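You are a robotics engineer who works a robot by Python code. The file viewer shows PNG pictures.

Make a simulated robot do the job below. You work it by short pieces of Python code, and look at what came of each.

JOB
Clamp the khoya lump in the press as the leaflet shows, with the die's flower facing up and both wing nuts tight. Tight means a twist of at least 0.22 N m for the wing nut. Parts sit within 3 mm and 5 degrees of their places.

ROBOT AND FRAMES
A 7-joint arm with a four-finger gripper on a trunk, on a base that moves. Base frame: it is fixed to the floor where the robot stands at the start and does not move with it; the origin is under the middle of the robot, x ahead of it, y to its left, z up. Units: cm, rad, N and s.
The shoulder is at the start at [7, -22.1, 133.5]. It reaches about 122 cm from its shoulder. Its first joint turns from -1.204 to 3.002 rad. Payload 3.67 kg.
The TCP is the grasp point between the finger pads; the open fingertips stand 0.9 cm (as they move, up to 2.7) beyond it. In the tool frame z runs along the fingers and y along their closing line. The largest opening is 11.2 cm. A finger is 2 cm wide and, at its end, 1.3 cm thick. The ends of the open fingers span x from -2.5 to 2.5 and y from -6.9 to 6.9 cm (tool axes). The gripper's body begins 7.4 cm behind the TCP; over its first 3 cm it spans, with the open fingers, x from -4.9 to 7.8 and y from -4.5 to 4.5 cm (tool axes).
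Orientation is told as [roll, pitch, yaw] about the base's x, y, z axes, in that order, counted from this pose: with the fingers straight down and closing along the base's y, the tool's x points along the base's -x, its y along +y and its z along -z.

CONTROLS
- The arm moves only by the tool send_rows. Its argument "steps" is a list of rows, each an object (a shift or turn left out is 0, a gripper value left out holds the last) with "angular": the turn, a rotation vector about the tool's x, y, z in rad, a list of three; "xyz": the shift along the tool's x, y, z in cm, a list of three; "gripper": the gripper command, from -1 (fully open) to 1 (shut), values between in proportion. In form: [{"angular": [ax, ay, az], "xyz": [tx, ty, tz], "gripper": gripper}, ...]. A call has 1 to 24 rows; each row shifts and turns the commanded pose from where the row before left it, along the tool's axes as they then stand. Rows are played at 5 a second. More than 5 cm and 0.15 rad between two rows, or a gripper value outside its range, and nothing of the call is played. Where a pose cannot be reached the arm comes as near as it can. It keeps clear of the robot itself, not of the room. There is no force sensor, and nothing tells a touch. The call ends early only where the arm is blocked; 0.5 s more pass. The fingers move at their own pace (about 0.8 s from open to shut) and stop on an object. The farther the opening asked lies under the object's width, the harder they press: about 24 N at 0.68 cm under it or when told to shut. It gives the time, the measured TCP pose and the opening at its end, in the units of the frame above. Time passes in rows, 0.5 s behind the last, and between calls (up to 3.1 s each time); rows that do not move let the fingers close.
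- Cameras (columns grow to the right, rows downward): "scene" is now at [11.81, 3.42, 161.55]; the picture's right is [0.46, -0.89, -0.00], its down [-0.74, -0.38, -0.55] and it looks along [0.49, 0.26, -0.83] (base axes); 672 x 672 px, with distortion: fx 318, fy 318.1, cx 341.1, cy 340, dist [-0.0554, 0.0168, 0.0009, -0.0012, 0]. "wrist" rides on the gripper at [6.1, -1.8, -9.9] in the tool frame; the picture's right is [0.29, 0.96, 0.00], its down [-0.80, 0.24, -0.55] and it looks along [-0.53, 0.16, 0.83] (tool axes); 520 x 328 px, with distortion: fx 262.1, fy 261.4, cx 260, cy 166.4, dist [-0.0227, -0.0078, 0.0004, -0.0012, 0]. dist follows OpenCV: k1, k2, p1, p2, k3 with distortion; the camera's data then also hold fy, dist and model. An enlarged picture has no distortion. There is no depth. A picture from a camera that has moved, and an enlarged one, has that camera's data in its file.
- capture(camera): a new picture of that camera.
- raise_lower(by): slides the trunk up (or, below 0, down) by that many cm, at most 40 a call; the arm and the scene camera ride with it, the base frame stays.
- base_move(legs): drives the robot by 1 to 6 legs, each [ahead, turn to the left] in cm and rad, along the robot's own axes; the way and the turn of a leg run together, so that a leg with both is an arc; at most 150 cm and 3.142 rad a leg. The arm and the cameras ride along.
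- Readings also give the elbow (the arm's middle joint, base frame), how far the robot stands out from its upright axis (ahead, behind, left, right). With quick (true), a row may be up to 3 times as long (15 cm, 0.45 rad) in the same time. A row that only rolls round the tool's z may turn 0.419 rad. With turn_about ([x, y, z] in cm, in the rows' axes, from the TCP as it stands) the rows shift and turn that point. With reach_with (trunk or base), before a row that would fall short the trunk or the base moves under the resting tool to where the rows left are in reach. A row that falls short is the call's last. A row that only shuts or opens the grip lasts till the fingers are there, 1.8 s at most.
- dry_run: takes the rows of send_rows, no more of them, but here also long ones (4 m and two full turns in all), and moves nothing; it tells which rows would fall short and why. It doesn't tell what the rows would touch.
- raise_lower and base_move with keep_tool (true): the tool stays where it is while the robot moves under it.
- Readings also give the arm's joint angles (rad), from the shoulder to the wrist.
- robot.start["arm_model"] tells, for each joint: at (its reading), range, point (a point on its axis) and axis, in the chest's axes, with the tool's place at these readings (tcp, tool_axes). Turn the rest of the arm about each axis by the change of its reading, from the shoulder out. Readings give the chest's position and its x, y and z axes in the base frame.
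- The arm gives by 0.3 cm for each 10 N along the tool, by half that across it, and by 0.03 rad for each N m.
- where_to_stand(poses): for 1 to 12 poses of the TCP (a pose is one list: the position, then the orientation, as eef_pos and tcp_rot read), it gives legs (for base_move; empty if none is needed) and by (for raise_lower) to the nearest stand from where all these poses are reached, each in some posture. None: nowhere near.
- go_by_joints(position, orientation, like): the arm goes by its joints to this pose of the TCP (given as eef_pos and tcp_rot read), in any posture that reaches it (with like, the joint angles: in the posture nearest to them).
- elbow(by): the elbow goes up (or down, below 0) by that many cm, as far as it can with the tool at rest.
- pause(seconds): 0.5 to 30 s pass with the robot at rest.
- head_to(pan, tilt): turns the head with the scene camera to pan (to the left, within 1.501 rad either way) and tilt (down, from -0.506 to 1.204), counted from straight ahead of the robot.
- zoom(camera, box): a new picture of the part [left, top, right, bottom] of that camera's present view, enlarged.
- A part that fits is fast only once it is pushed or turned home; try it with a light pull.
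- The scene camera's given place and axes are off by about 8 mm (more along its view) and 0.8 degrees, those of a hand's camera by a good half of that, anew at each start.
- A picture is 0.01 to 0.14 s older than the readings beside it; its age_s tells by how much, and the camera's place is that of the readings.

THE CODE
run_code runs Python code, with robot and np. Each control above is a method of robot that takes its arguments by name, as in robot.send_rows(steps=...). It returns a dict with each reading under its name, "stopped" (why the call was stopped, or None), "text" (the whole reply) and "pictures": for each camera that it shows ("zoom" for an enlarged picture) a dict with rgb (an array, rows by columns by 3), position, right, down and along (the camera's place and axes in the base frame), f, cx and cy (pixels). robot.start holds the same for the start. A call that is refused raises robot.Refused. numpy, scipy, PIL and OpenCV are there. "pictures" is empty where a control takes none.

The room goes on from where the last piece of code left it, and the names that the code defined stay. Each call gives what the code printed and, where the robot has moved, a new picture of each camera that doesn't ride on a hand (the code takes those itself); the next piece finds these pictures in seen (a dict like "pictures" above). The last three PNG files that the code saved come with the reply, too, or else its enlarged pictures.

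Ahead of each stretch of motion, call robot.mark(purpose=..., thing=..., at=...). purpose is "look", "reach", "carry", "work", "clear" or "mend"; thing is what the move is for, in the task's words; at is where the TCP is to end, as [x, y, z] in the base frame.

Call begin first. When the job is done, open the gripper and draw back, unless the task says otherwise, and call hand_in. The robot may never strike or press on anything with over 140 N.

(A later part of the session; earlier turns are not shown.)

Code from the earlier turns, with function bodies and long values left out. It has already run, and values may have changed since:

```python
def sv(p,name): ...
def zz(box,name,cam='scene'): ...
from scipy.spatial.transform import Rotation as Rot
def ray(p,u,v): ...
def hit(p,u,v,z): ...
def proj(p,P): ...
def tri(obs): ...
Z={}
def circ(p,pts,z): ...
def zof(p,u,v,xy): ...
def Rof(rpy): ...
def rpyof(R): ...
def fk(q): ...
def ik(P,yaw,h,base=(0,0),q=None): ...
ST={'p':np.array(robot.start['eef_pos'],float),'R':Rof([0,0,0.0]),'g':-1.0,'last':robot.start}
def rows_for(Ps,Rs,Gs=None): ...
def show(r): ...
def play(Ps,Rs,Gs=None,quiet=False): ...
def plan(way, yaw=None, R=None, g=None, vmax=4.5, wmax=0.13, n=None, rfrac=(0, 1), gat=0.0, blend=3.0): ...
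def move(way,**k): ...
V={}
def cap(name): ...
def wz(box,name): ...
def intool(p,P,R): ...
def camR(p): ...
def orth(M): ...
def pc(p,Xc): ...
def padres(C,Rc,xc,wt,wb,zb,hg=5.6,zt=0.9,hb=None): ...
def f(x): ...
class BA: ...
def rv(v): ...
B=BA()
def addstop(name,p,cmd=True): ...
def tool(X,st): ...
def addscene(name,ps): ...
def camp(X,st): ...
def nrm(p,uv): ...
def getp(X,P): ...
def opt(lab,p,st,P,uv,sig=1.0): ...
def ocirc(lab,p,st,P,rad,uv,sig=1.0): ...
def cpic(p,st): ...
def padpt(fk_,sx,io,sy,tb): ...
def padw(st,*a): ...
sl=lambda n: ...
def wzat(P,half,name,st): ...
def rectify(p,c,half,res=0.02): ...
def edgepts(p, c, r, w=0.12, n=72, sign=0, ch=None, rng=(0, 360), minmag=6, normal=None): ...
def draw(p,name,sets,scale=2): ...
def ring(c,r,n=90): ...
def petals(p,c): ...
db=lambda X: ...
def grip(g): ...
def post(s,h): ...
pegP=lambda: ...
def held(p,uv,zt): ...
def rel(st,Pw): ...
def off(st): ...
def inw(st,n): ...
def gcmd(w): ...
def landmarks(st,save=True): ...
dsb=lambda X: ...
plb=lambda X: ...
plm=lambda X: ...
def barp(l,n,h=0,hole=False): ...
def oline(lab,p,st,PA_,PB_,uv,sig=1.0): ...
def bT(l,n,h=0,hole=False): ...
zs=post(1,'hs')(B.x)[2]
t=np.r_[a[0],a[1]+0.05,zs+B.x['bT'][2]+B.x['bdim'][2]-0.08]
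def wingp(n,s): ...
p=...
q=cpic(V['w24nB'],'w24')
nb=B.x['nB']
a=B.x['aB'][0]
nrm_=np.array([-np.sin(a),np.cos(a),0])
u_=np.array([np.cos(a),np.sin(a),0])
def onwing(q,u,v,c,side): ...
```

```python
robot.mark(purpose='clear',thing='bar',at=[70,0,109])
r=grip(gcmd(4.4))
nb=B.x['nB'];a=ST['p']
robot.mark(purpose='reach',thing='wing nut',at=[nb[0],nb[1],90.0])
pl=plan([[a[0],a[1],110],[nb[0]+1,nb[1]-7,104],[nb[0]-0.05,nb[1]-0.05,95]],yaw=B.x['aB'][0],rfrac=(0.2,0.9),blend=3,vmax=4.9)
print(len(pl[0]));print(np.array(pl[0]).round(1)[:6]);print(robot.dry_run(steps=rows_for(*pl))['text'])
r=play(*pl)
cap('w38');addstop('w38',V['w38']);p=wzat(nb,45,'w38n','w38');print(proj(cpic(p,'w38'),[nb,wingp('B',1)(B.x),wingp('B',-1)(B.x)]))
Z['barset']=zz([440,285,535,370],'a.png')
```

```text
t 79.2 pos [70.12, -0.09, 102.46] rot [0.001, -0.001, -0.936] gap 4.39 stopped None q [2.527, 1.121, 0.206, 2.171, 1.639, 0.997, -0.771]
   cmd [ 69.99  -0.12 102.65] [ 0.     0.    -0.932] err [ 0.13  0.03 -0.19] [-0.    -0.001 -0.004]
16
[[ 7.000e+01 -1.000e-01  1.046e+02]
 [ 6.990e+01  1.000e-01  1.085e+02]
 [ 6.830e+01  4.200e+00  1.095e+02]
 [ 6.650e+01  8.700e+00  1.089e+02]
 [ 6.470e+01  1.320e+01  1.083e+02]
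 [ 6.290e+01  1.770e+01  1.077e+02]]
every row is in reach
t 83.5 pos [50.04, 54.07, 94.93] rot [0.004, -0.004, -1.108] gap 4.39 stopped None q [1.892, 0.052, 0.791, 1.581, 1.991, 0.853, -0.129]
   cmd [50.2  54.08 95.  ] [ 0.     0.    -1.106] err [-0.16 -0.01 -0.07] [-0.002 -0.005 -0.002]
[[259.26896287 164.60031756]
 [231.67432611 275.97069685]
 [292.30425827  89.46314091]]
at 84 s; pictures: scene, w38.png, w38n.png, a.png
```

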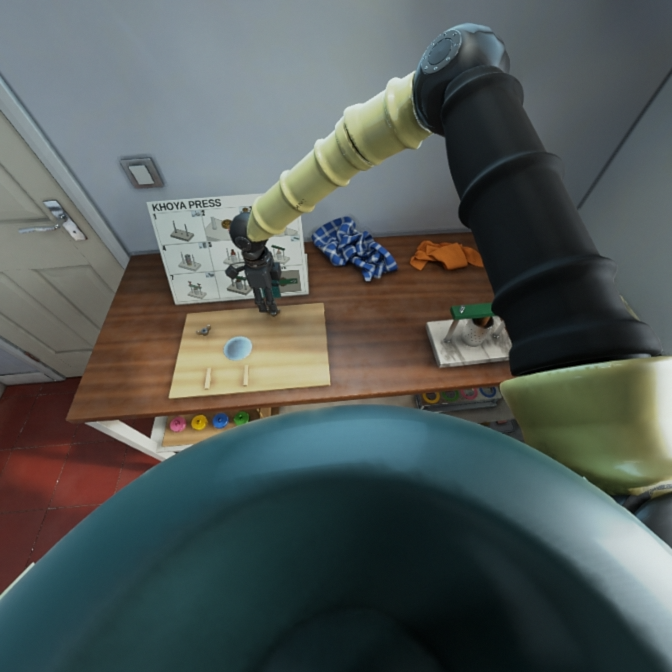

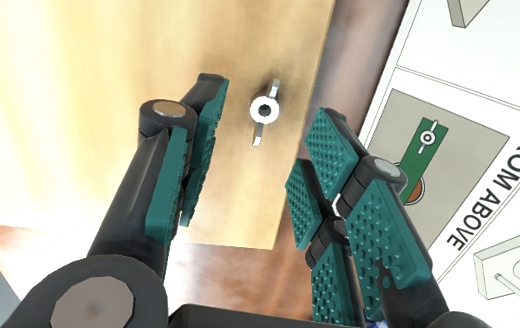

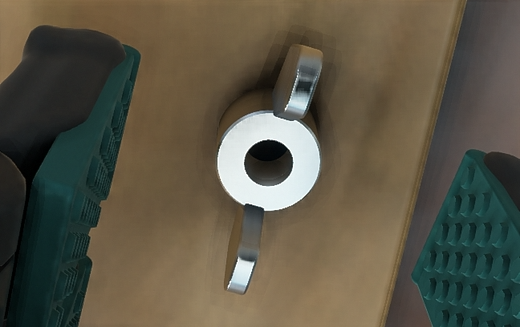

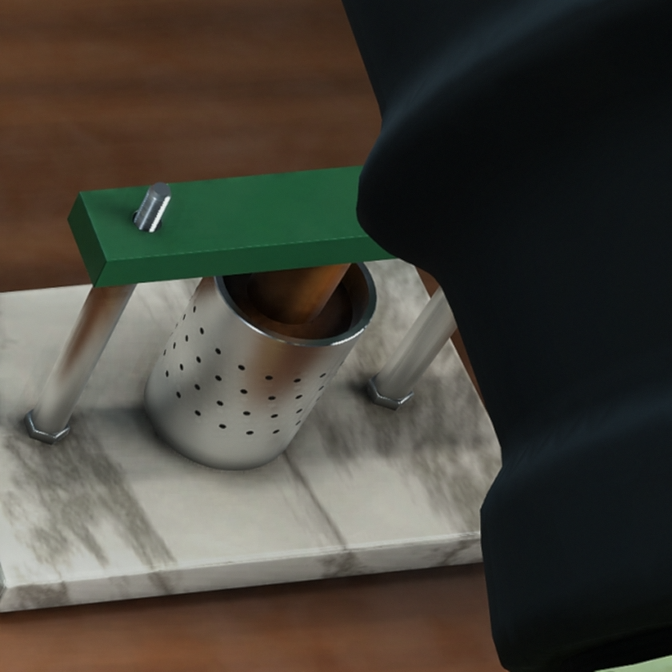

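```python
opt('nutB',V['w38n'],'w38','nB',(268.5,162.5),1);opt('wingB',V['w38n'],'w38',wingp('B',1),(240,275),3);opt('wingB',V['w38n'],'w38',wingp('B',-1),(303,85),3)
ocirc('hub',V['w38n'],'w38','nB','hubr',[(217,160),(320,160),(240,118),(295,204)],2)
B.solve();B.p('nB','aB','dw38','hubr','zb');print(off('w38'),rel('w38',B.x['nB']))
nb=B.x['nB'];t=np.r_[nb[:2]-off('w38')[:2]*0.7,B.x['zb'][0]+3.0]
r=move([t],yaw=B.x['aB'][0],vmax=1.8)
cap('w39');addstop('w39',V['w39']);p=wzat(nb,60,'w39n','w39');print(proj(cpic(p,'w39'),[nb,wingp('B',1)(B.x),wingp('B',-1)(B.x)]),rel('w39',nb))
```

```text
cost 162.8 it 5
  big pad1 [-0.2 -2.9]
  big cylo [ 0.3  0.2  0.  -0.4 -3.9]
nB [50.33 54.21 88.23] +- [0.047 0.046 0.088]
aB [-1.108] +- [0.016]
dw38 [-0.038 -0.033 -0.013 -0.     0.    -0.   ] +- [0.042 0.059 0.065 0.001 0.001 0.001]
hubr [0.93] +- [0.012]
zb [87.033] +- [0.081]
[-0.14941978 -0.04399187 -0.04315255] [0.044265   0.31263895 6.72756548]
t 84.9 pos [50.4, 54.33, 89.76] rot [0.002, -0.004, -1.11] gap 4.39 stopped None q [1.819, 0.026, 0.757, 1.525, 1.958, 0.813, -0.129]
   cmd [50.43 54.24 90.03] [ 0.     0.    -1.108] err [-0.03  0.09 -0.27] [-0.003 -0.004 -0.002]
[[259.67222988 164.1698397 ]
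 [231.89973126 275.21742838]
 [292.58525838 102.0303174 ]] [-0.0513599  -0.09220921  1.69676112]
at 85 s; pictures: scene, w39.png, w39n.png
```

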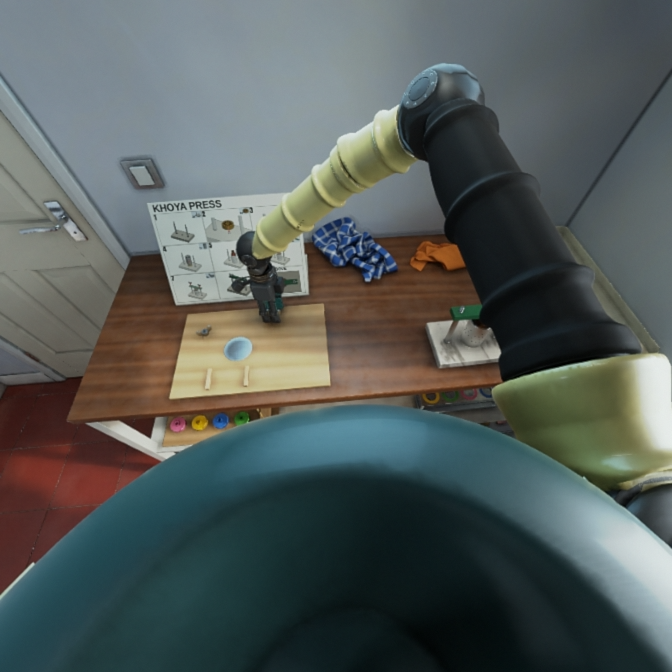

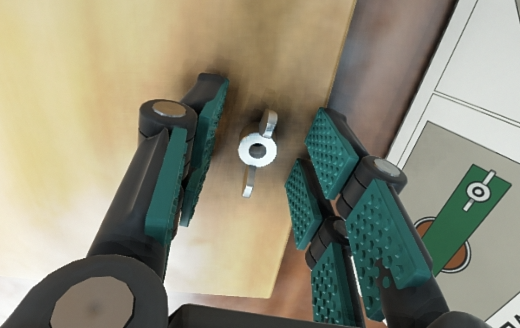

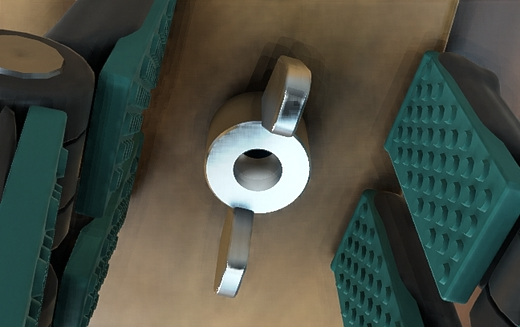

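```python
opt('nutB',V['w39n'],'w39','nB',(257.5,169.5),1.2)
ocirc('hub',V['w39n'],'w39','nB','hubr',[(205,168),(310,170),(232,127),(285,206)],2)
B.add('f3',[2.2,2.65],[0.05,0.5])
for sx,io,sy,tb,uv in[(1,'o',1,'t',(425,51)),(1,'i',1,'t',(384,148)),(-1,'i',1,'t',(349,194)),(-1,'o',1,'t',(331,266)),(1,'i',1,'b',(441,298))]:
    opt('pad3',V['w39n'],'T',padpt('f3',sx,io,sy,tb),uv,2)
B.solve();B.p('f1','f2','f3','nB','zb','dw39');print(rel('w39',B.x['nB']),tool(B.x,'w39')[0])
```

```text
cost 183.9 it 5
  big pad1 [-0.3 -3. ]
  big cylo [ 0.3  0.1 -0.  -0.4 -3.9]
  big pad3 [ 6.8 -1.3]
f1 [5.603 0.824] +- [0.023 0.056]
f2 [3.763 2.149] +- [0.017 0.058]
f3 [2.16  2.552] +- [0.021 0.065]
nB [50.316 54.185 88.264] +- [0.039 0.036 0.077]
zb [87.037] +- [0.08]
dw39 [-0.026  0.043 -0.031  0.     0.    -0.   ] +- [0.039 0.052 0.062 0.001 0.001 0.001]
[-0.11766797 -0.11208498  1.63118744] [50.36005221 54.34264397 89.8951513 ]
at 85 s; pictures: none, as the robot has not moved
```

```python
bad=[i for i,o in enumerate(B.obs) if o[0]=='pad3' and np.abs(o[1](B.x)).max()>5];B.obs=[o for i,o in enumerate(B.obs) if i not in bad]
r=grip(gcmd(0.7))
cap('w40');addstop('w40',V['w40']);p=wz([170,95,345,205],'w40n')
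q=cpic(p,'T');draw(p,'w40n.png',[proj(q,ring([0,0,1.63],0.93)),proj(q,ring([0,0,1.63],0.43))])
```

```text
t 85.7 pos [50.39, 54.27, 89.86] rot [0.002, -0.003, -1.11] gap 1.49 stopped None q [1.819, 0.026, 0.757, 1.525, 1.958, 0.815, -0.129]
   cmd [50.43 54.24 90.03] [ 0.     0.    -1.108] err [-0.04  0.03 -0.17] [-0.002 -0.003 -0.002]
at 86 s; pictures: scene, w40.png, w40n.png
```

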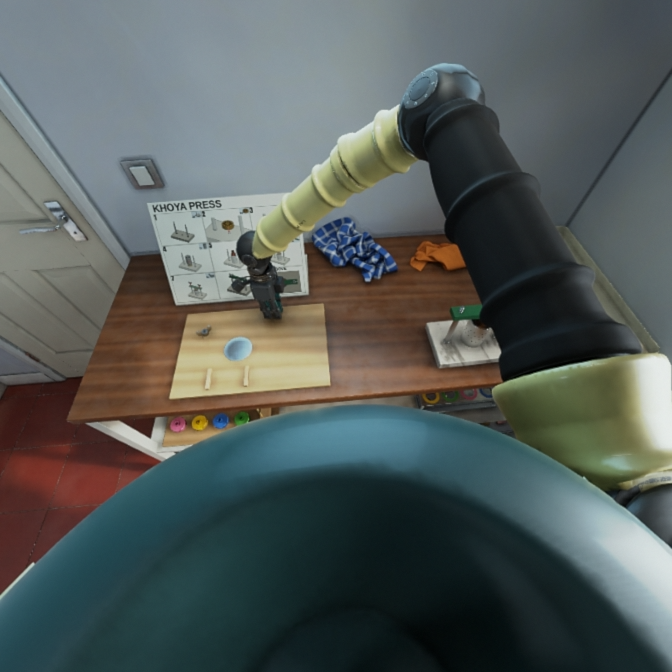

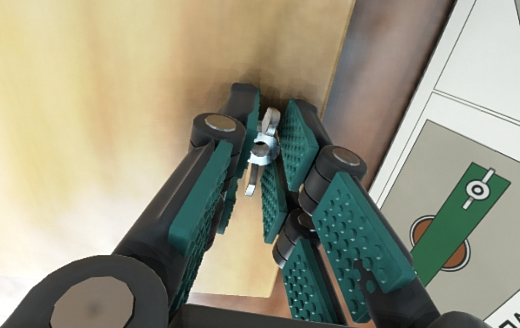

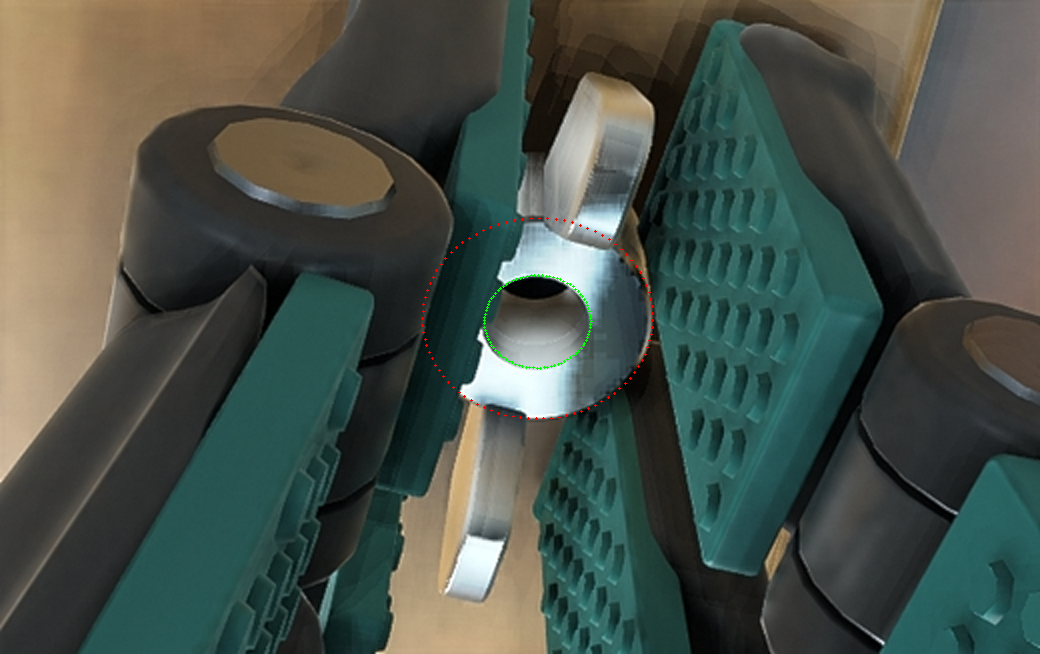

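```python
tR=post(-1,'ht')(B.x);print(tR)
robot.mark(purpose='carry',thing='wing nut',at=[tR[0],tR[1],tR[2]+2.8])
a=ST['p']
pl=plan([[a[0],a[1],99],[62,22,110],[tR[0],tR[1],110],[tR[0],tR[1],107.5]],yaw=0.85,rfrac=(0.08,0.97),blend=3,vmax=4.6,wmax=0.14)
Ps,Rs,_=pl;Ps=Ps+[Ps[-1]];Rs=Rs+[Rs[-1]]
print(len(Ps));print(np.array(Ps[-7:]).round(1));print(robot.dry_run(steps=rows_for(Ps,Rs))['text'])
r=play(Ps,Rs)
cap('w41');addstop('w41',V['w41']);p=wz([170,80,345,205],'w41n')
Z['g41']=zz([495,275,545,325],'a.png')
P,R=tool(B.x,'w41');print(P,proj(cpic(p,'w41'),[tR]),proj(cpic(Z['g41'],'s1'),[tR,P+R@[0,0,1.63],P+R@[0,0,2.86]]))
```

```text
[ 74.27111975  -5.73511613 103.73518831]
20
[[ 68.2   8.  110. ]
 [ 70.    3.9 110. ]
 [ 71.8  -0.2 110. ]
 [ 73.5  -4.  110. ]
 [ 74.3  -5.7 108.7]
 [ 74.3  -5.7 107.5]
 [ 74.3  -5.7 107.5]]
every row is in reach
t 90.9 pos [74.14, -5.84, 107.38] rot [0.002, -0.002, 0.845] gap 1.51 stopped None q [2.559, 1.477, 0.45, 2.117, 1.569, 1.412, -2.726]
   cmd [ 74.27  -5.74 107.5 ] [0.   0.   0.85] err [-0.13 -0.1  -0.12] [ 0.003  0.    -0.005]
[ 74.1615933   -5.75025004 107.45238944] [[261.8312919  133.85880414]] [[322.5638849  348.88761749]
 [374.70142182 278.69443569]
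 [343.11792997 322.85948909]]
at 91 s; pictures: scene, w41.png, w41n.png, a.png
```

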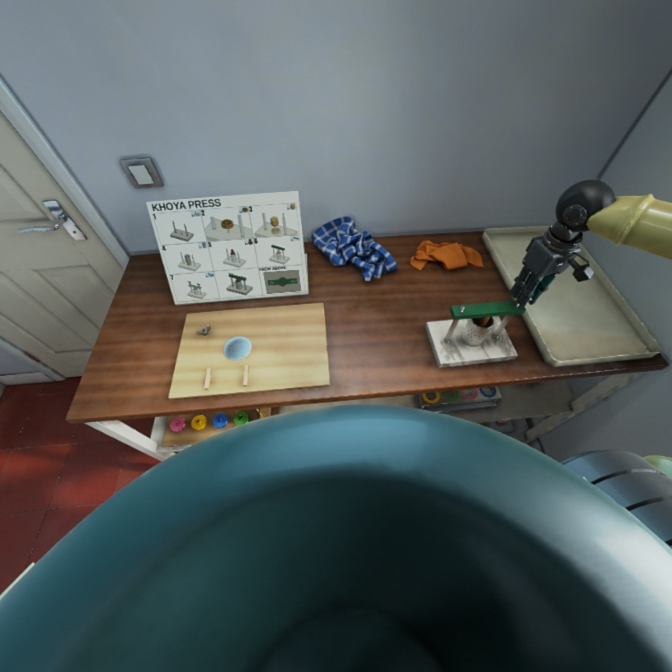

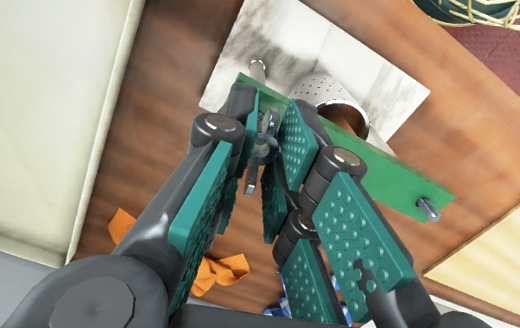

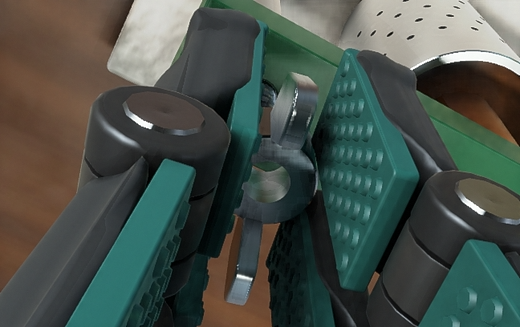

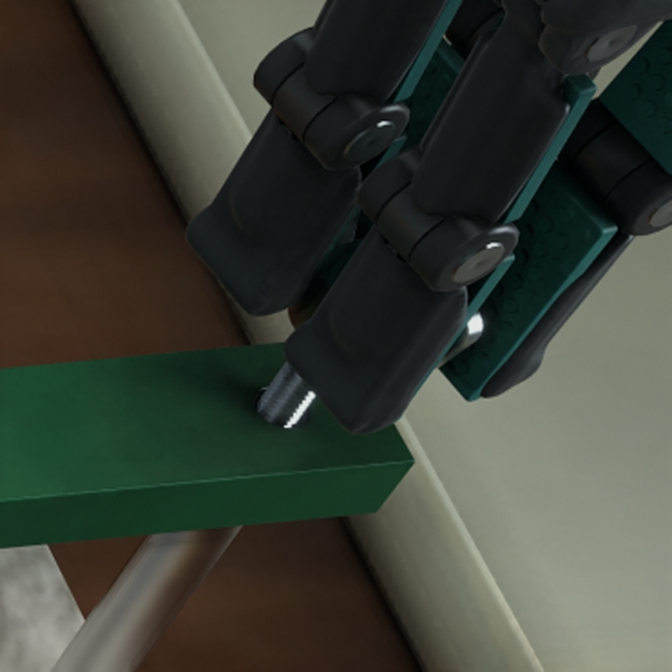

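```python
def lm(P,half,name,st,extra=()):
    p=wzat(P,half,name,st);print(name,proj(cpic(p,st),[P]+list(extra)).round(1).tolist());return p
lm(post(-1,'hn')(B.x),28,'w41R','w41',[B.x['hx1'],B.x['hx2']])
lm(post(1,'ht')(B.x),28,'w41T','w41')
lm(sl('NL')(B.x),28,'w41C','w41');
```

```text
w41R [[259.3, 164.7], [281.8, 112.6], [307.1, 160.5]]
w41T [[255.3, 161.4]]
w41C [[254.9, 166.3]]
at 91 s; pictures: w41R.png, w41T.png, w41C.png
```

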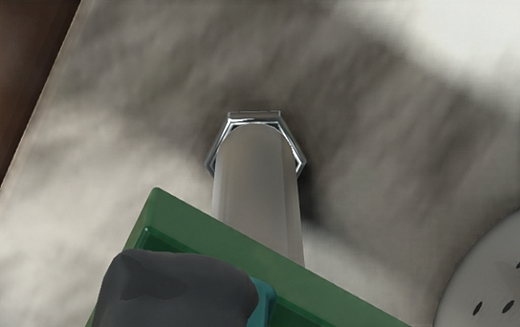

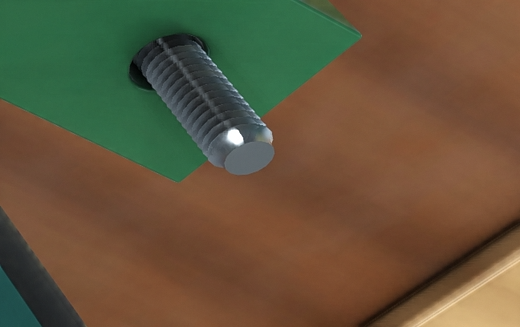

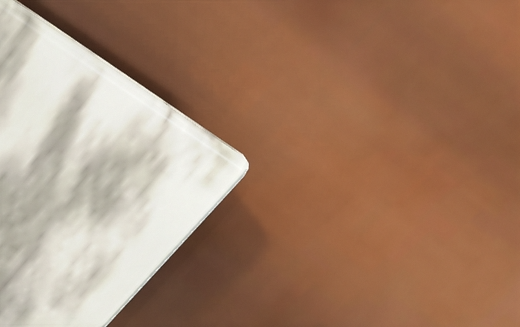

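```python
opt('hx',V['w41R'],'w41','hx1',[279.5,110.5],1.5);opt('hx',V['w41R'],'w41','hx2',[306.5,160],1.5);opt('tipL',V['w41T'],'w41',post(1,'ht'),[249.5,158],1.5);opt('NL',V['w41C'],'w41',sl('NL'),[251,166],4)
B.add('f4',[0.75,2.65],[0.05,0.3])
for sx,io,sy,tb,uv in[(1,'o',1,'t',(348,49)),(1,'o',1,'b',(399,176)),(1,'i',1,'b',(337,287))]:
    opt('pad4',V['w41n'],'T',padpt('f4',sx,io,sy,tb),uv,3)
opt('gpad',Z['g41'],'s1',padw('w41','f4',1,'o',-1,'t'),[473,401],3)
B.add('barS',[70,0,101.9]);B.add('barSa',[0.638])
B.solve();B.p('dw41','f4','pc','ht','slabz')
tR=post(-1,'ht')(B.x);nbot=inw('w41',lambda X:np.array([0,0,2.86]))(B.x);print(tR,nbot,tR-nbot,off('w41'))
q=cpic(V['w41T'],'w41');zz_=[ (z,hit(q,167,62,z)[:2]-post(1,'ht')(B.x)[:2]) for z in(101.7,101.9,102.1)];print(zz_)
d=tR-nbot
t=ST['p']+[d[0],d[1],d[2]+0.25]
r=play([(ST['p']+t)/2,t,t],[ST['R']]*3)
cap('w42');addstop('w42',V['w42'])
lm(post(-1,'hn')(B.x),28,'w42R','w42',[B.x['hx1'],B.x['hx2']]);lm(post(1,'ht')(B.x),28,'w42T','w42')
Z['g42']=zz([495,275,545,325],'a.png');print(proj(cpic(Z['g42'],'s1'),[padw('w42','f4',1,'o',-1,'t')(B.x)]))
```

```text
cost 177.2 it 5
  big pad1 [-0.4 -2.9]
  big cylo [ 0.2  0.1 -0.  -0.4 -3.9]
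dw41 [-0.022  0.     0.051  0.001 -0.     0.   ] +- [0.031 0.033 0.037 0.001 0.001 0.001]
f4 [0.738 2.546] +- [0.026 0.069]
pc [7.0003e+01 4.4000e-02] +- [0.027 0.026]
ht [15.039] +- [0.045]
slabz [88.677] +- [0.07]
[ 74.28033013  -5.73085205 103.71665426] [ 74.13899708  -5.74236514 104.64360963] [ 0.14133305  0.01151309 -0.92695537] [-0.13129228 -0.01465931  0.00359991]
[(101.7, array([-0.00441807,  0.19814996])), (101.9, array([ 0.07412877, -0.03378441])), (102.1, array([ 0.15267561, -0.26571878]))]
t 91.6 pos [74.15, -5.8, 106.75] rot [0.002, -0.002, 0.845] gap 1.51 stopped None q [2.546, 1.47, 0.443, 2.115, 1.566, 1.395, -2.724]
   cmd [ 74.41  -5.72 106.82] [0.   0.   0.85] err [-0.26 -0.08 -0.07] [ 0.003  0.    -0.005]
w42R [[259.6, 164.6], [282.3, 111.2], [308.8, 160.3]]
w42T [[254.5, 161.0]]
[[452.5405249  421.56617355]]
at 92 s; pictures: scene, w42R.png, w42T.png, a.png
```

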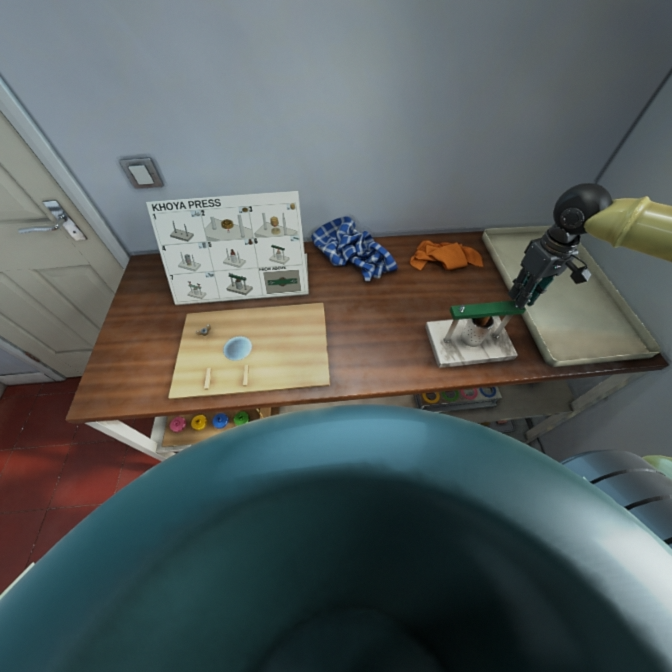

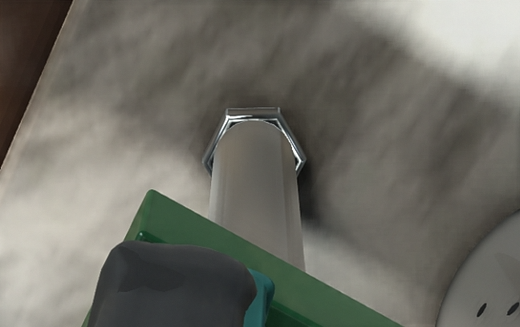

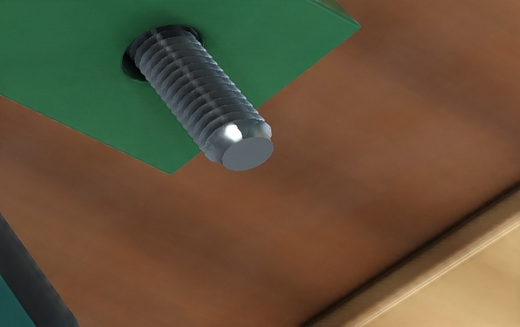

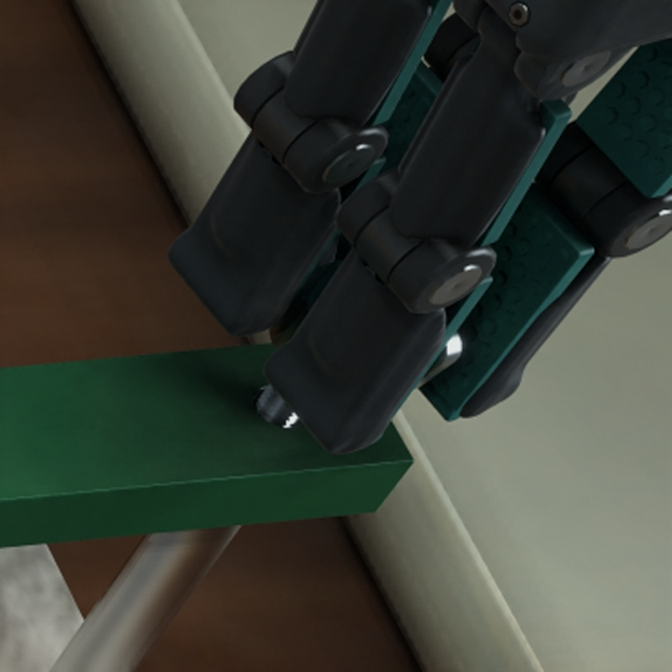

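```python
opt('hx',V['w42R'],'w42','hx1',[278.5,108],1.5);opt('hx',V['w42R'],'w42','hx2',[306.5,158],1.5);opt('tipL',V['w42T'],'w42',post(1,'ht'),[247.5,153.5],1.5)
opt('gpad',Z['g42'],'s1',padw('w42','f4',1,'o',-1,'t'),[452,421],3)
B.solve(verbose=False);B.p('dw42')
tR=post(-1,'ht')(B.x);nbot=inw('w42',lambda X:np.array([0,0,2.86]))(B.x);d=tR-nbot;print(tR,nbot,d,off('w42'))
a=ST['p'];t=a+[d[0]*0.7,d[1]*0.7,d[2]-0.45]
Ps=[np.r_[t[:2],a[2]+(t[2]-a[2])*k] for k in(0.1,0.35,0.6,0.85,1,1)]
r=play(Ps,[ST['R']]*6)
cap('w43');addstop('w43',V['w43'])
lm(post(1,'ht')(B.x),28,'w43T','w43')
p=wz([205,105,325,180],'w43n');q=cpic(p,'T');draw(p,'w43n.png',[proj(q,ring([0,0,1.63],0.93)),proj(q,ring([0,0,1.63],0.43))])
Z['g43']=zz([495,275,545,325],'a.png');print(proj(cpic(Z['g43'],'s1'),[padw('w43','f4',1,'o',-1,'t')(B.x)]))
```

```text
dw42 [-0.026  0.038  0.067  0.     0.    -0.   ] +- [0.029 0.032 0.034 0.001 0.001 0.001]
[ 74.28625978  -5.73496527 103.70529501] [ 74.17261447  -5.71099815 103.98753143] [ 0.11364531 -0.02396712 -0.28223642] [-0.23841569  0.00704138  0.02448103]
t 92.9 pos [74.2, -5.77, 105.99] rot [0.002, -0.002, 0.845] gap 1.51 stopped None q [2.536, 1.464, 0.438, 2.112, 1.559, 1.377, -2.724]
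   cmd [ 74.49  -5.74 106.09] [0.   0.   0.85] err [-0.29 -0.03 -0.1 ] [ 0.003  0.    -0.005]
w43T [[254.2, 161.2]]
[[431.1870276  441.95940436]]
at 93 s; pictures: scene, w43T.png, w43n.png, a.png
```

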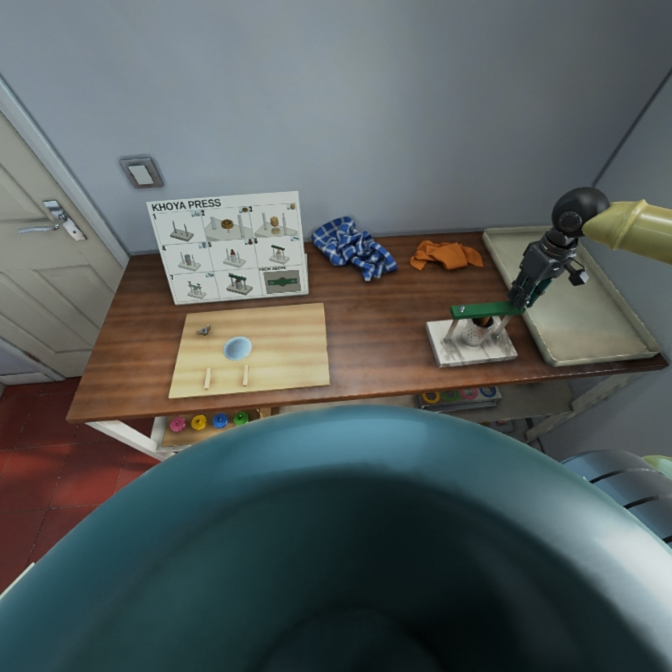

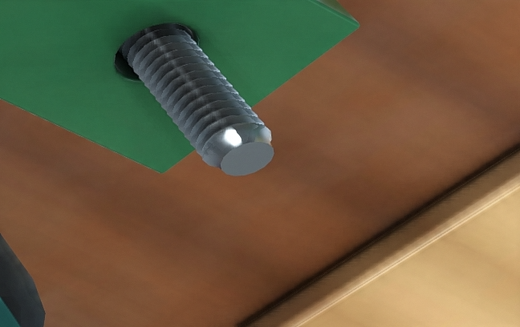

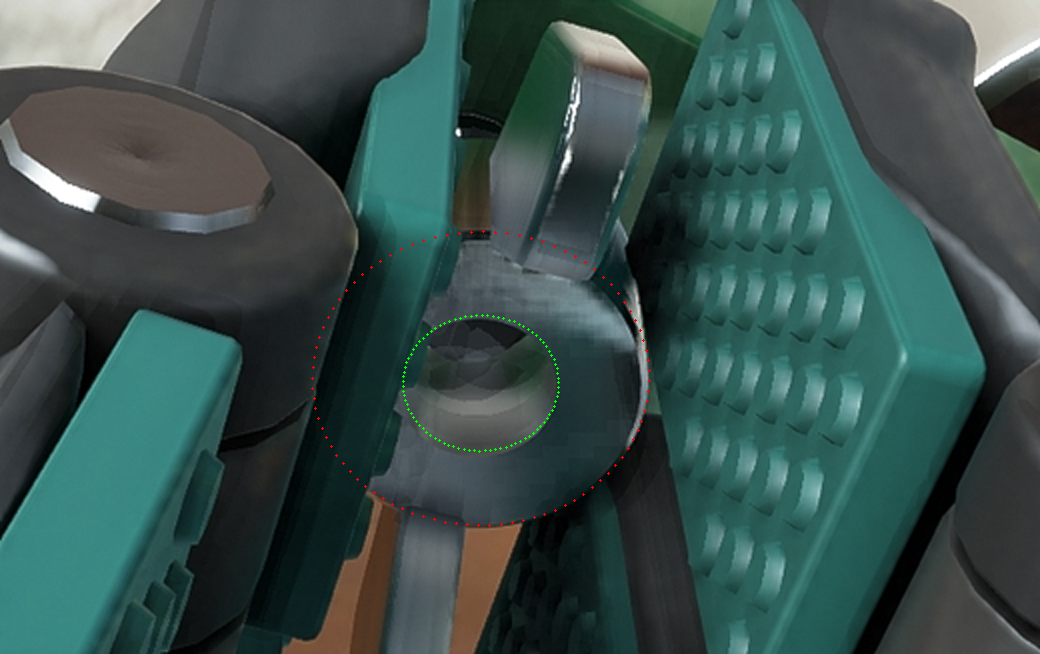

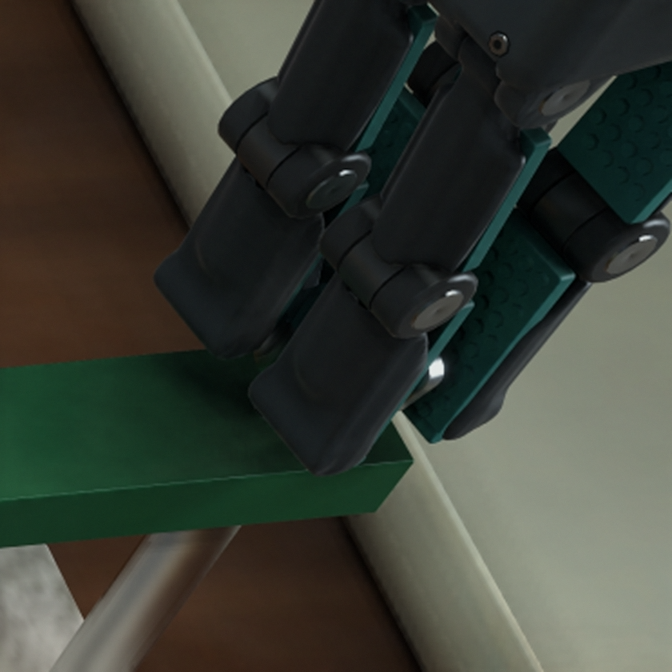

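```python
opt('tipL',V['w43T'],'w43',post(1,'ht'),[247,159],1.5);opt('gpad',Z['g43'],'s1',padw('w43','f4',1,'o',-1,'t'),[432,442],3)
a=ST['p'];t=a+[0,0,-0.5]
r=play([a+(t-a)*k for k in(0.3,0.7,1,1)],[ST['R']]*4)
cap('w44');addstop('w44',V['w44'])
lm(post(1,'ht')(B.x),28,'w44T','w44')
p=wz([205,105,325,180],'w44n');q=cpic(p,'T');draw(p,'w44n.png',[proj(q,ring([0,0,1.63],0.93)),proj(q,ring([0,0,1.63],0.43))])
Z['g44']=zz([495,275,545,325],'a.png');print(proj(cpic(Z['g44'],'s1'),[padw('w44','f4',1,'o',-1,'t')(B.x)]))
```

```text
t 93.8 pos [74.28, -5.79, 105.67] rot [0.003, 0.0, 0.845] gap 1.51 stopped None q [2.527, 1.459, 0.435, 2.107, 1.559, 1.365, -2.728]
   cmd [ 74.49  -5.74 105.59] [0.   0.   0.85] err [-0.21 -0.05  0.08] [ 0.002  0.002 -0.005]
w44T [[253.6, 160.6]]
[[424.61969214 452.95469823]]
at 94 s; pictures: scene, w44T.png, w44n.png, a.png
```

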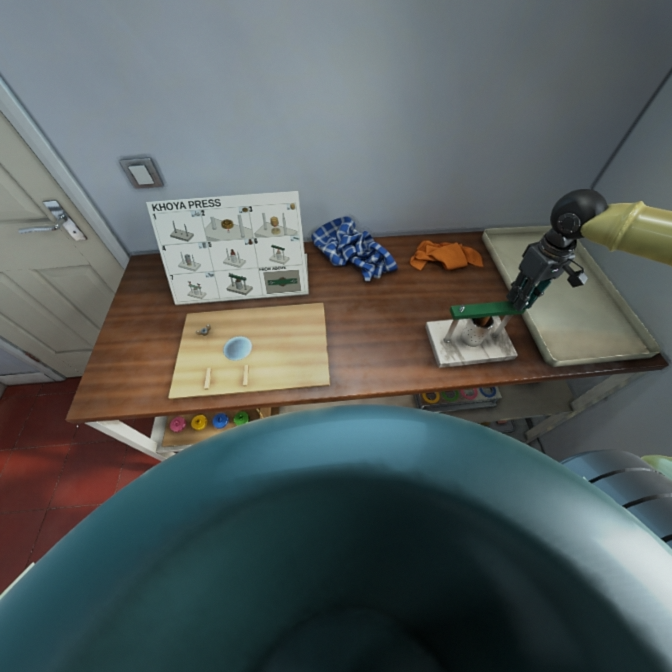

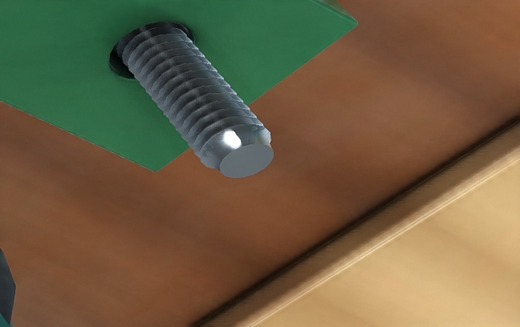

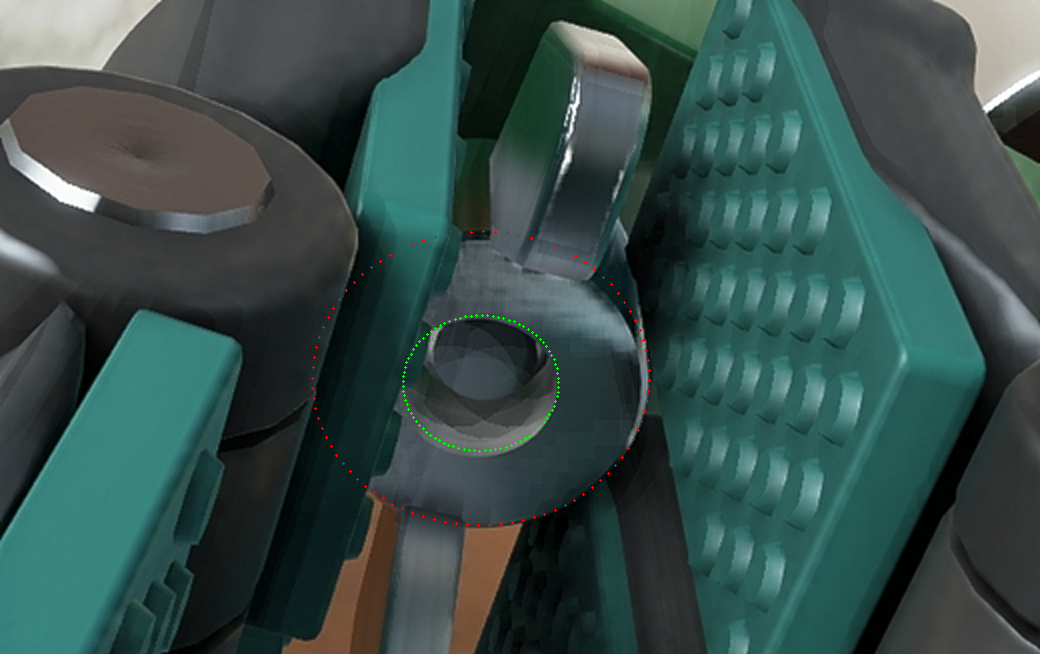

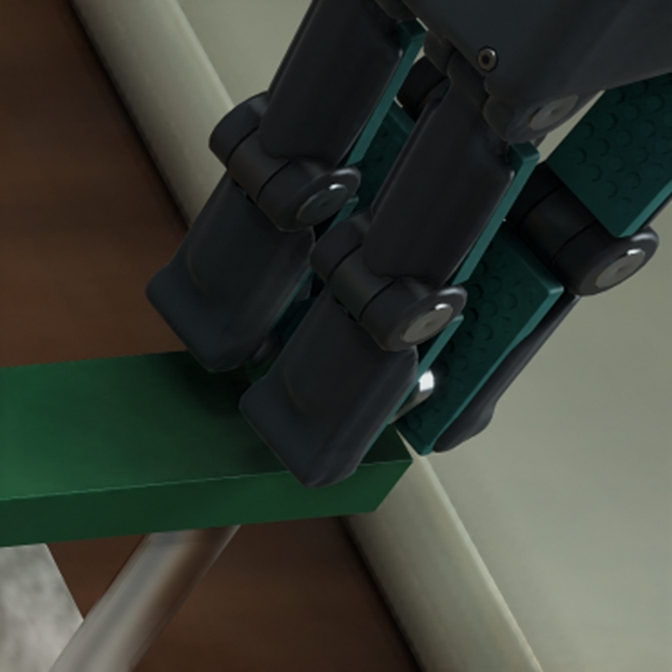

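```python
opt('tipL',V['w44T'],'w44',post(1,'ht'),[246.5,161],1.5);opt('gpad',Z['g44'],'s1',padw('w44','f4',1,'o',-1,'t'),[423,454],3)
a=ST['p'];t=a+[0,0,-0.3]
r=play([a+(t-a)*k for k in(0.5,1,1)],[ST['R']]*3)
cap('w45');addstop('w45',V['w45'])
lm(post(1,'ht')(B.x),28,'w45T','w45')
p=wz([205,105,325,180],'w45n');q=cpic(p,'T');draw(p,'w45n.png',[proj(q,ring([0,0,1.63],0.93)),proj(q,ring([0,0,1.63],0.43))])
Z['g45']=zz([495,275,545,325],'a.png');print(proj(cpic(Z['g45'],'s1'),[padw('w45','f4',1,'o',-1,'t')(B.x)]))
```

```text
t 94.6 pos [74.24, -5.96, 105.31] rot [0.002, -0.002, 0.845] gap 1.48 stopped None q [2.524, 1.459, 0.431, 2.108, 1.553, 1.361, -2.724]
   cmd [ 74.49  -5.74 105.29] [0.   0.   0.85] err [-0.25 -0.22  0.02] [ 0.003  0.    -0.005]
w45T [[253.4, 160.5]]
[[419.92148582 469.60618513]]
at 95 s; pictures: scene, w45T.png, w45n.png, a.png
```

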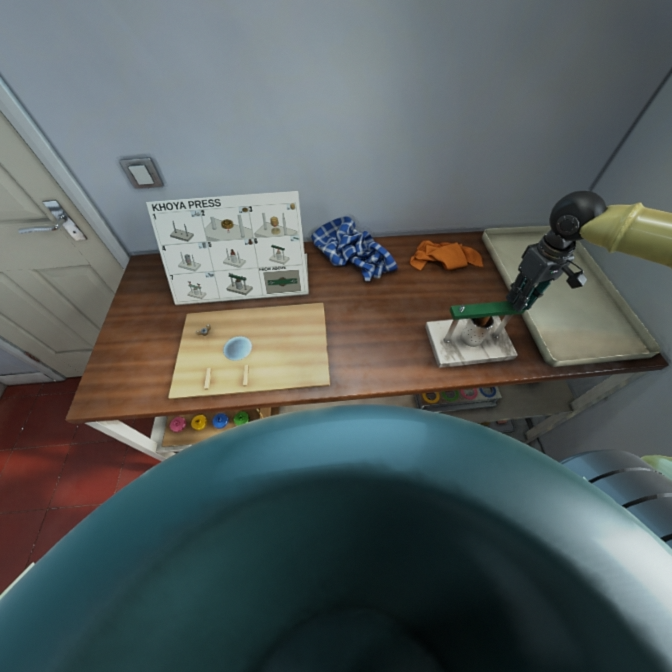

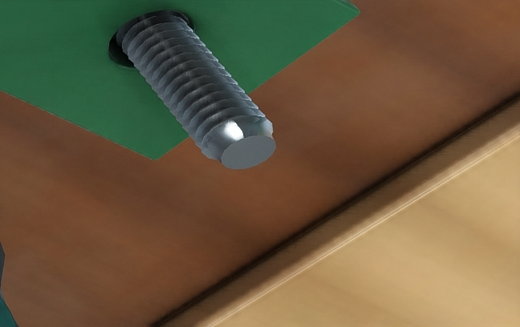

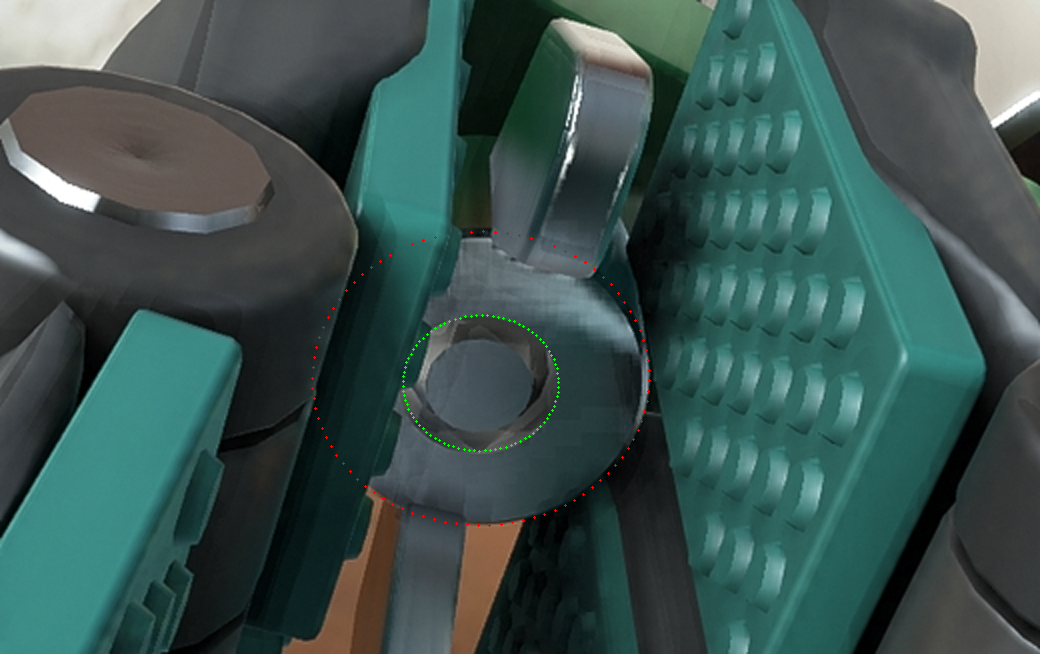

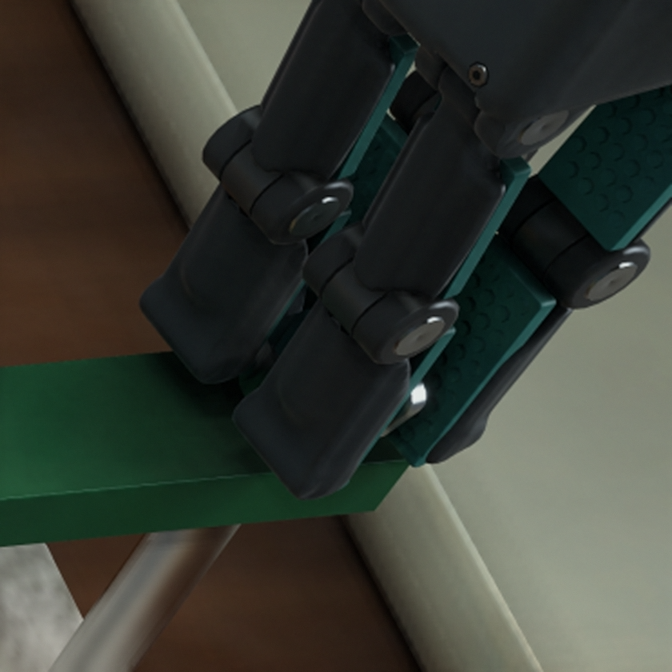

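```python
a=ST['p'];t=a+[-0.04,0,-0.5]
r=play([a+(t-a)*k for k in(0.35,0.7,1,1)],[ST['R']]*4)
cap('w46');addstop('w46',V['w46'])
lm(post(1,'ht')(B.x),28,'w46T','w46')
p=wz([205,105,325,180],'w46n');q=cpic(p,'T');draw(p,'w46n.png',[proj(q,ring([0,0,1.63],0.93)),proj(q,ring([0,0,1.63],0.43))])
Z['g46']=zz([495,275,545,325],'a.png');print(proj(cpic(Z['g46'],'s1'),[padw('w46','f4',1,'o',-1,'t')(B.x)]))
print(proj(q,[[0,0,z] for z in(1.63,1.5,1.4,1.3,1.2,1.1)])*2)
```

```text
t 95.5 pos [74.23, -5.96, 105.3] rot [-0.002, -0.004, 0.845] gap 1.48 stopped None q [2.522, 1.457, 0.431, 2.108, 1.55, 1.356, -2.724]
   cmd [ 74.45  -5.74 104.79] [0.   0.   0.85] err [-0.22 -0.22  0.51] [ 0.002 -0.004 -0.005]
w46T [[253.2, 160.3]]
[[413.12549711 474.98126626]]
[[480.00691561 383.61893309]
 [480.21240656 395.37890593]
 [480.37293519 404.56574571]
 [480.53564984 413.87768845]
 [480.70059547 423.31730707]
 [480.86781827 432.88724553]]
at 96 s; pictures: scene, w46T.png, w46n.png, a.png
```

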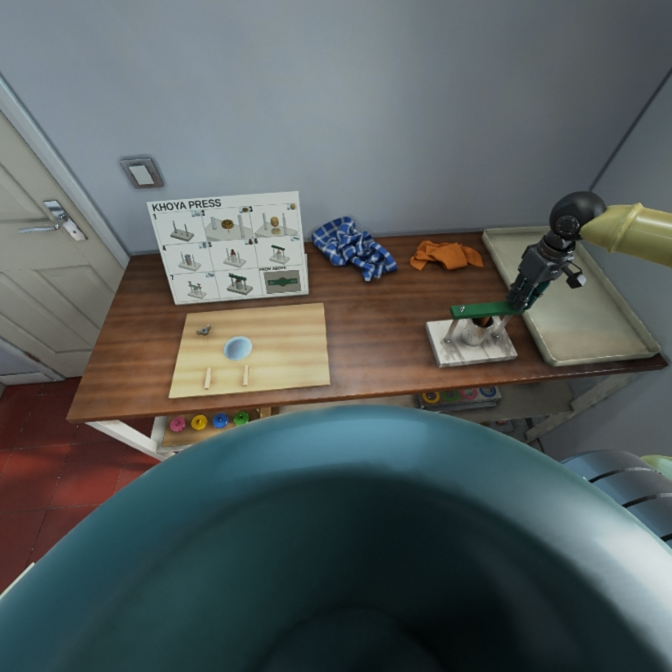

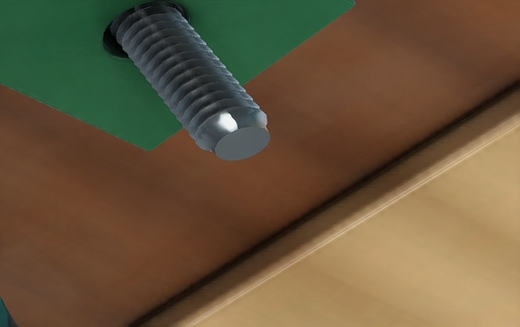

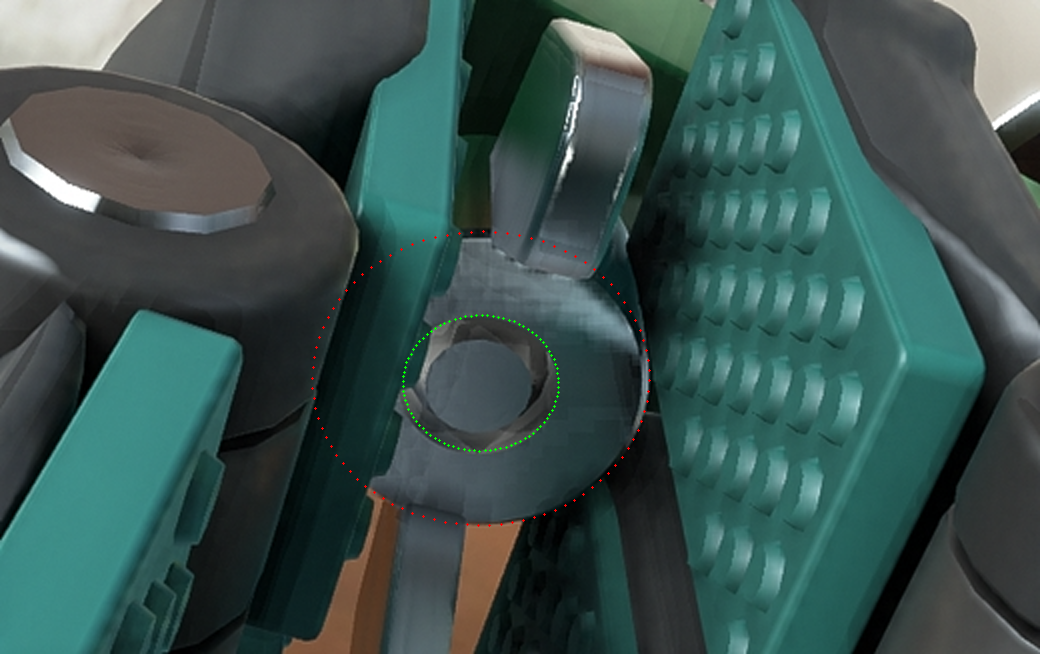

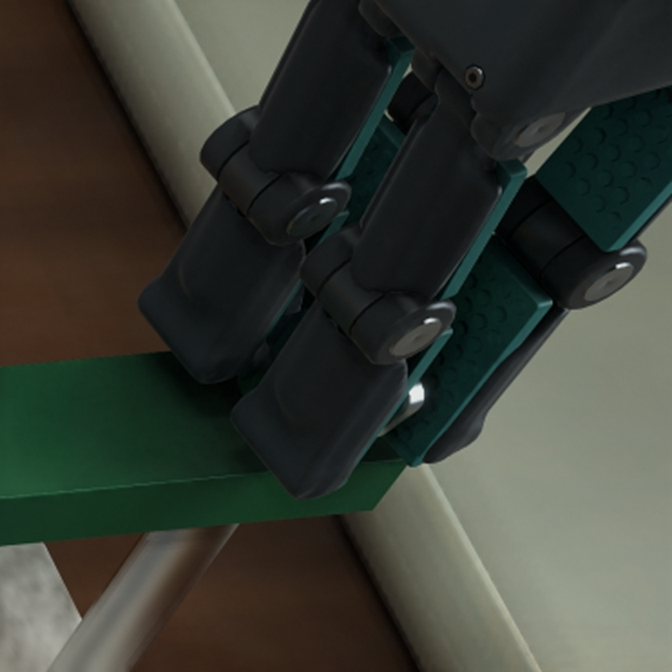

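```python
def spin_rows(ang,dz=0.0,dxy=(0,0),g=None,step=0.41,grow=0):
    # ang>0: clockwise seen from above (about tool +z)
    n=int(np.ceil((abs(ang)-0.44)/step))+2 if abs(ang)>0.9 else max(2,int(np.ceil(abs(ang)/0.14)))
    if abs(ang)>0.9:
        mid=(abs(ang)-0.44)/(n-2);da=np.r_[0.14,[mid]*(n-2),0.30]*np.sign(ang)
        if mid<0.3: da=np.full(n,ang/n)
    else: da=np.full(n,ang/n)
    th=np.cumsum(da);Rs=[ST['R']@Rot.from_euler('z',x).as_matrix() for x in th]
    Ps=[ST['p']+[dxy[0],dxy[1],dz*x/ang] for x in th]
    Gs=None if g is None else [g if i>=grow else None for i in range(n)]
    return Ps,Rs,Gs
robot.mark(purpose='work',thing='wing nut',at=[74.3,-5.75,104.7])
Ps,Rs,Gs=spin_rows(5.6)
Ps=[np.array([74.36,-5.77,105.03])]*len(Ps)
rows=rows_for(Ps,Rs);print(len(rows),rows[:2]);print(robot.dry_run(steps=rows)['text'])
r=play(Ps,Rs)
cap('w47')
p=wz([205,105,325,180],'w47n');q=cpic(p,'T');draw(p,'w47n.png',[proj(q,ring([0,0,1.63],0.93)),proj(q,ring([0,0,1.63],0.43))])
Z['g47']=zz([445,270,545,365],'a.png')
```

```text
15 [{'xyz': [0.08297434120936319, 0.049572507282993616, -0.23919178765679294], 'angular': [0.0, 0.0, 0.14]}, {'xyz': [0.0, 0.0, 0.0], 'angular': [0.0, 0.0, 0.39692307692307677]}]
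every row is in reach
t 99.0 pos [74.26, -5.73, 105.12] rot [-0.004, 0.002, 1.536] gap 1.48 stopped None q [2.513, 1.464, 0.445, 2.112, 1.543, 1.367, 2.873]
   cmd [ 74.36  -5.77 105.03] [0.    0.    1.533] err [-0.1   0.04  0.09] [-0.002 -0.004  0.003]
at 99 s; pictures: scene, w47.png, w47n.png, a.png
```

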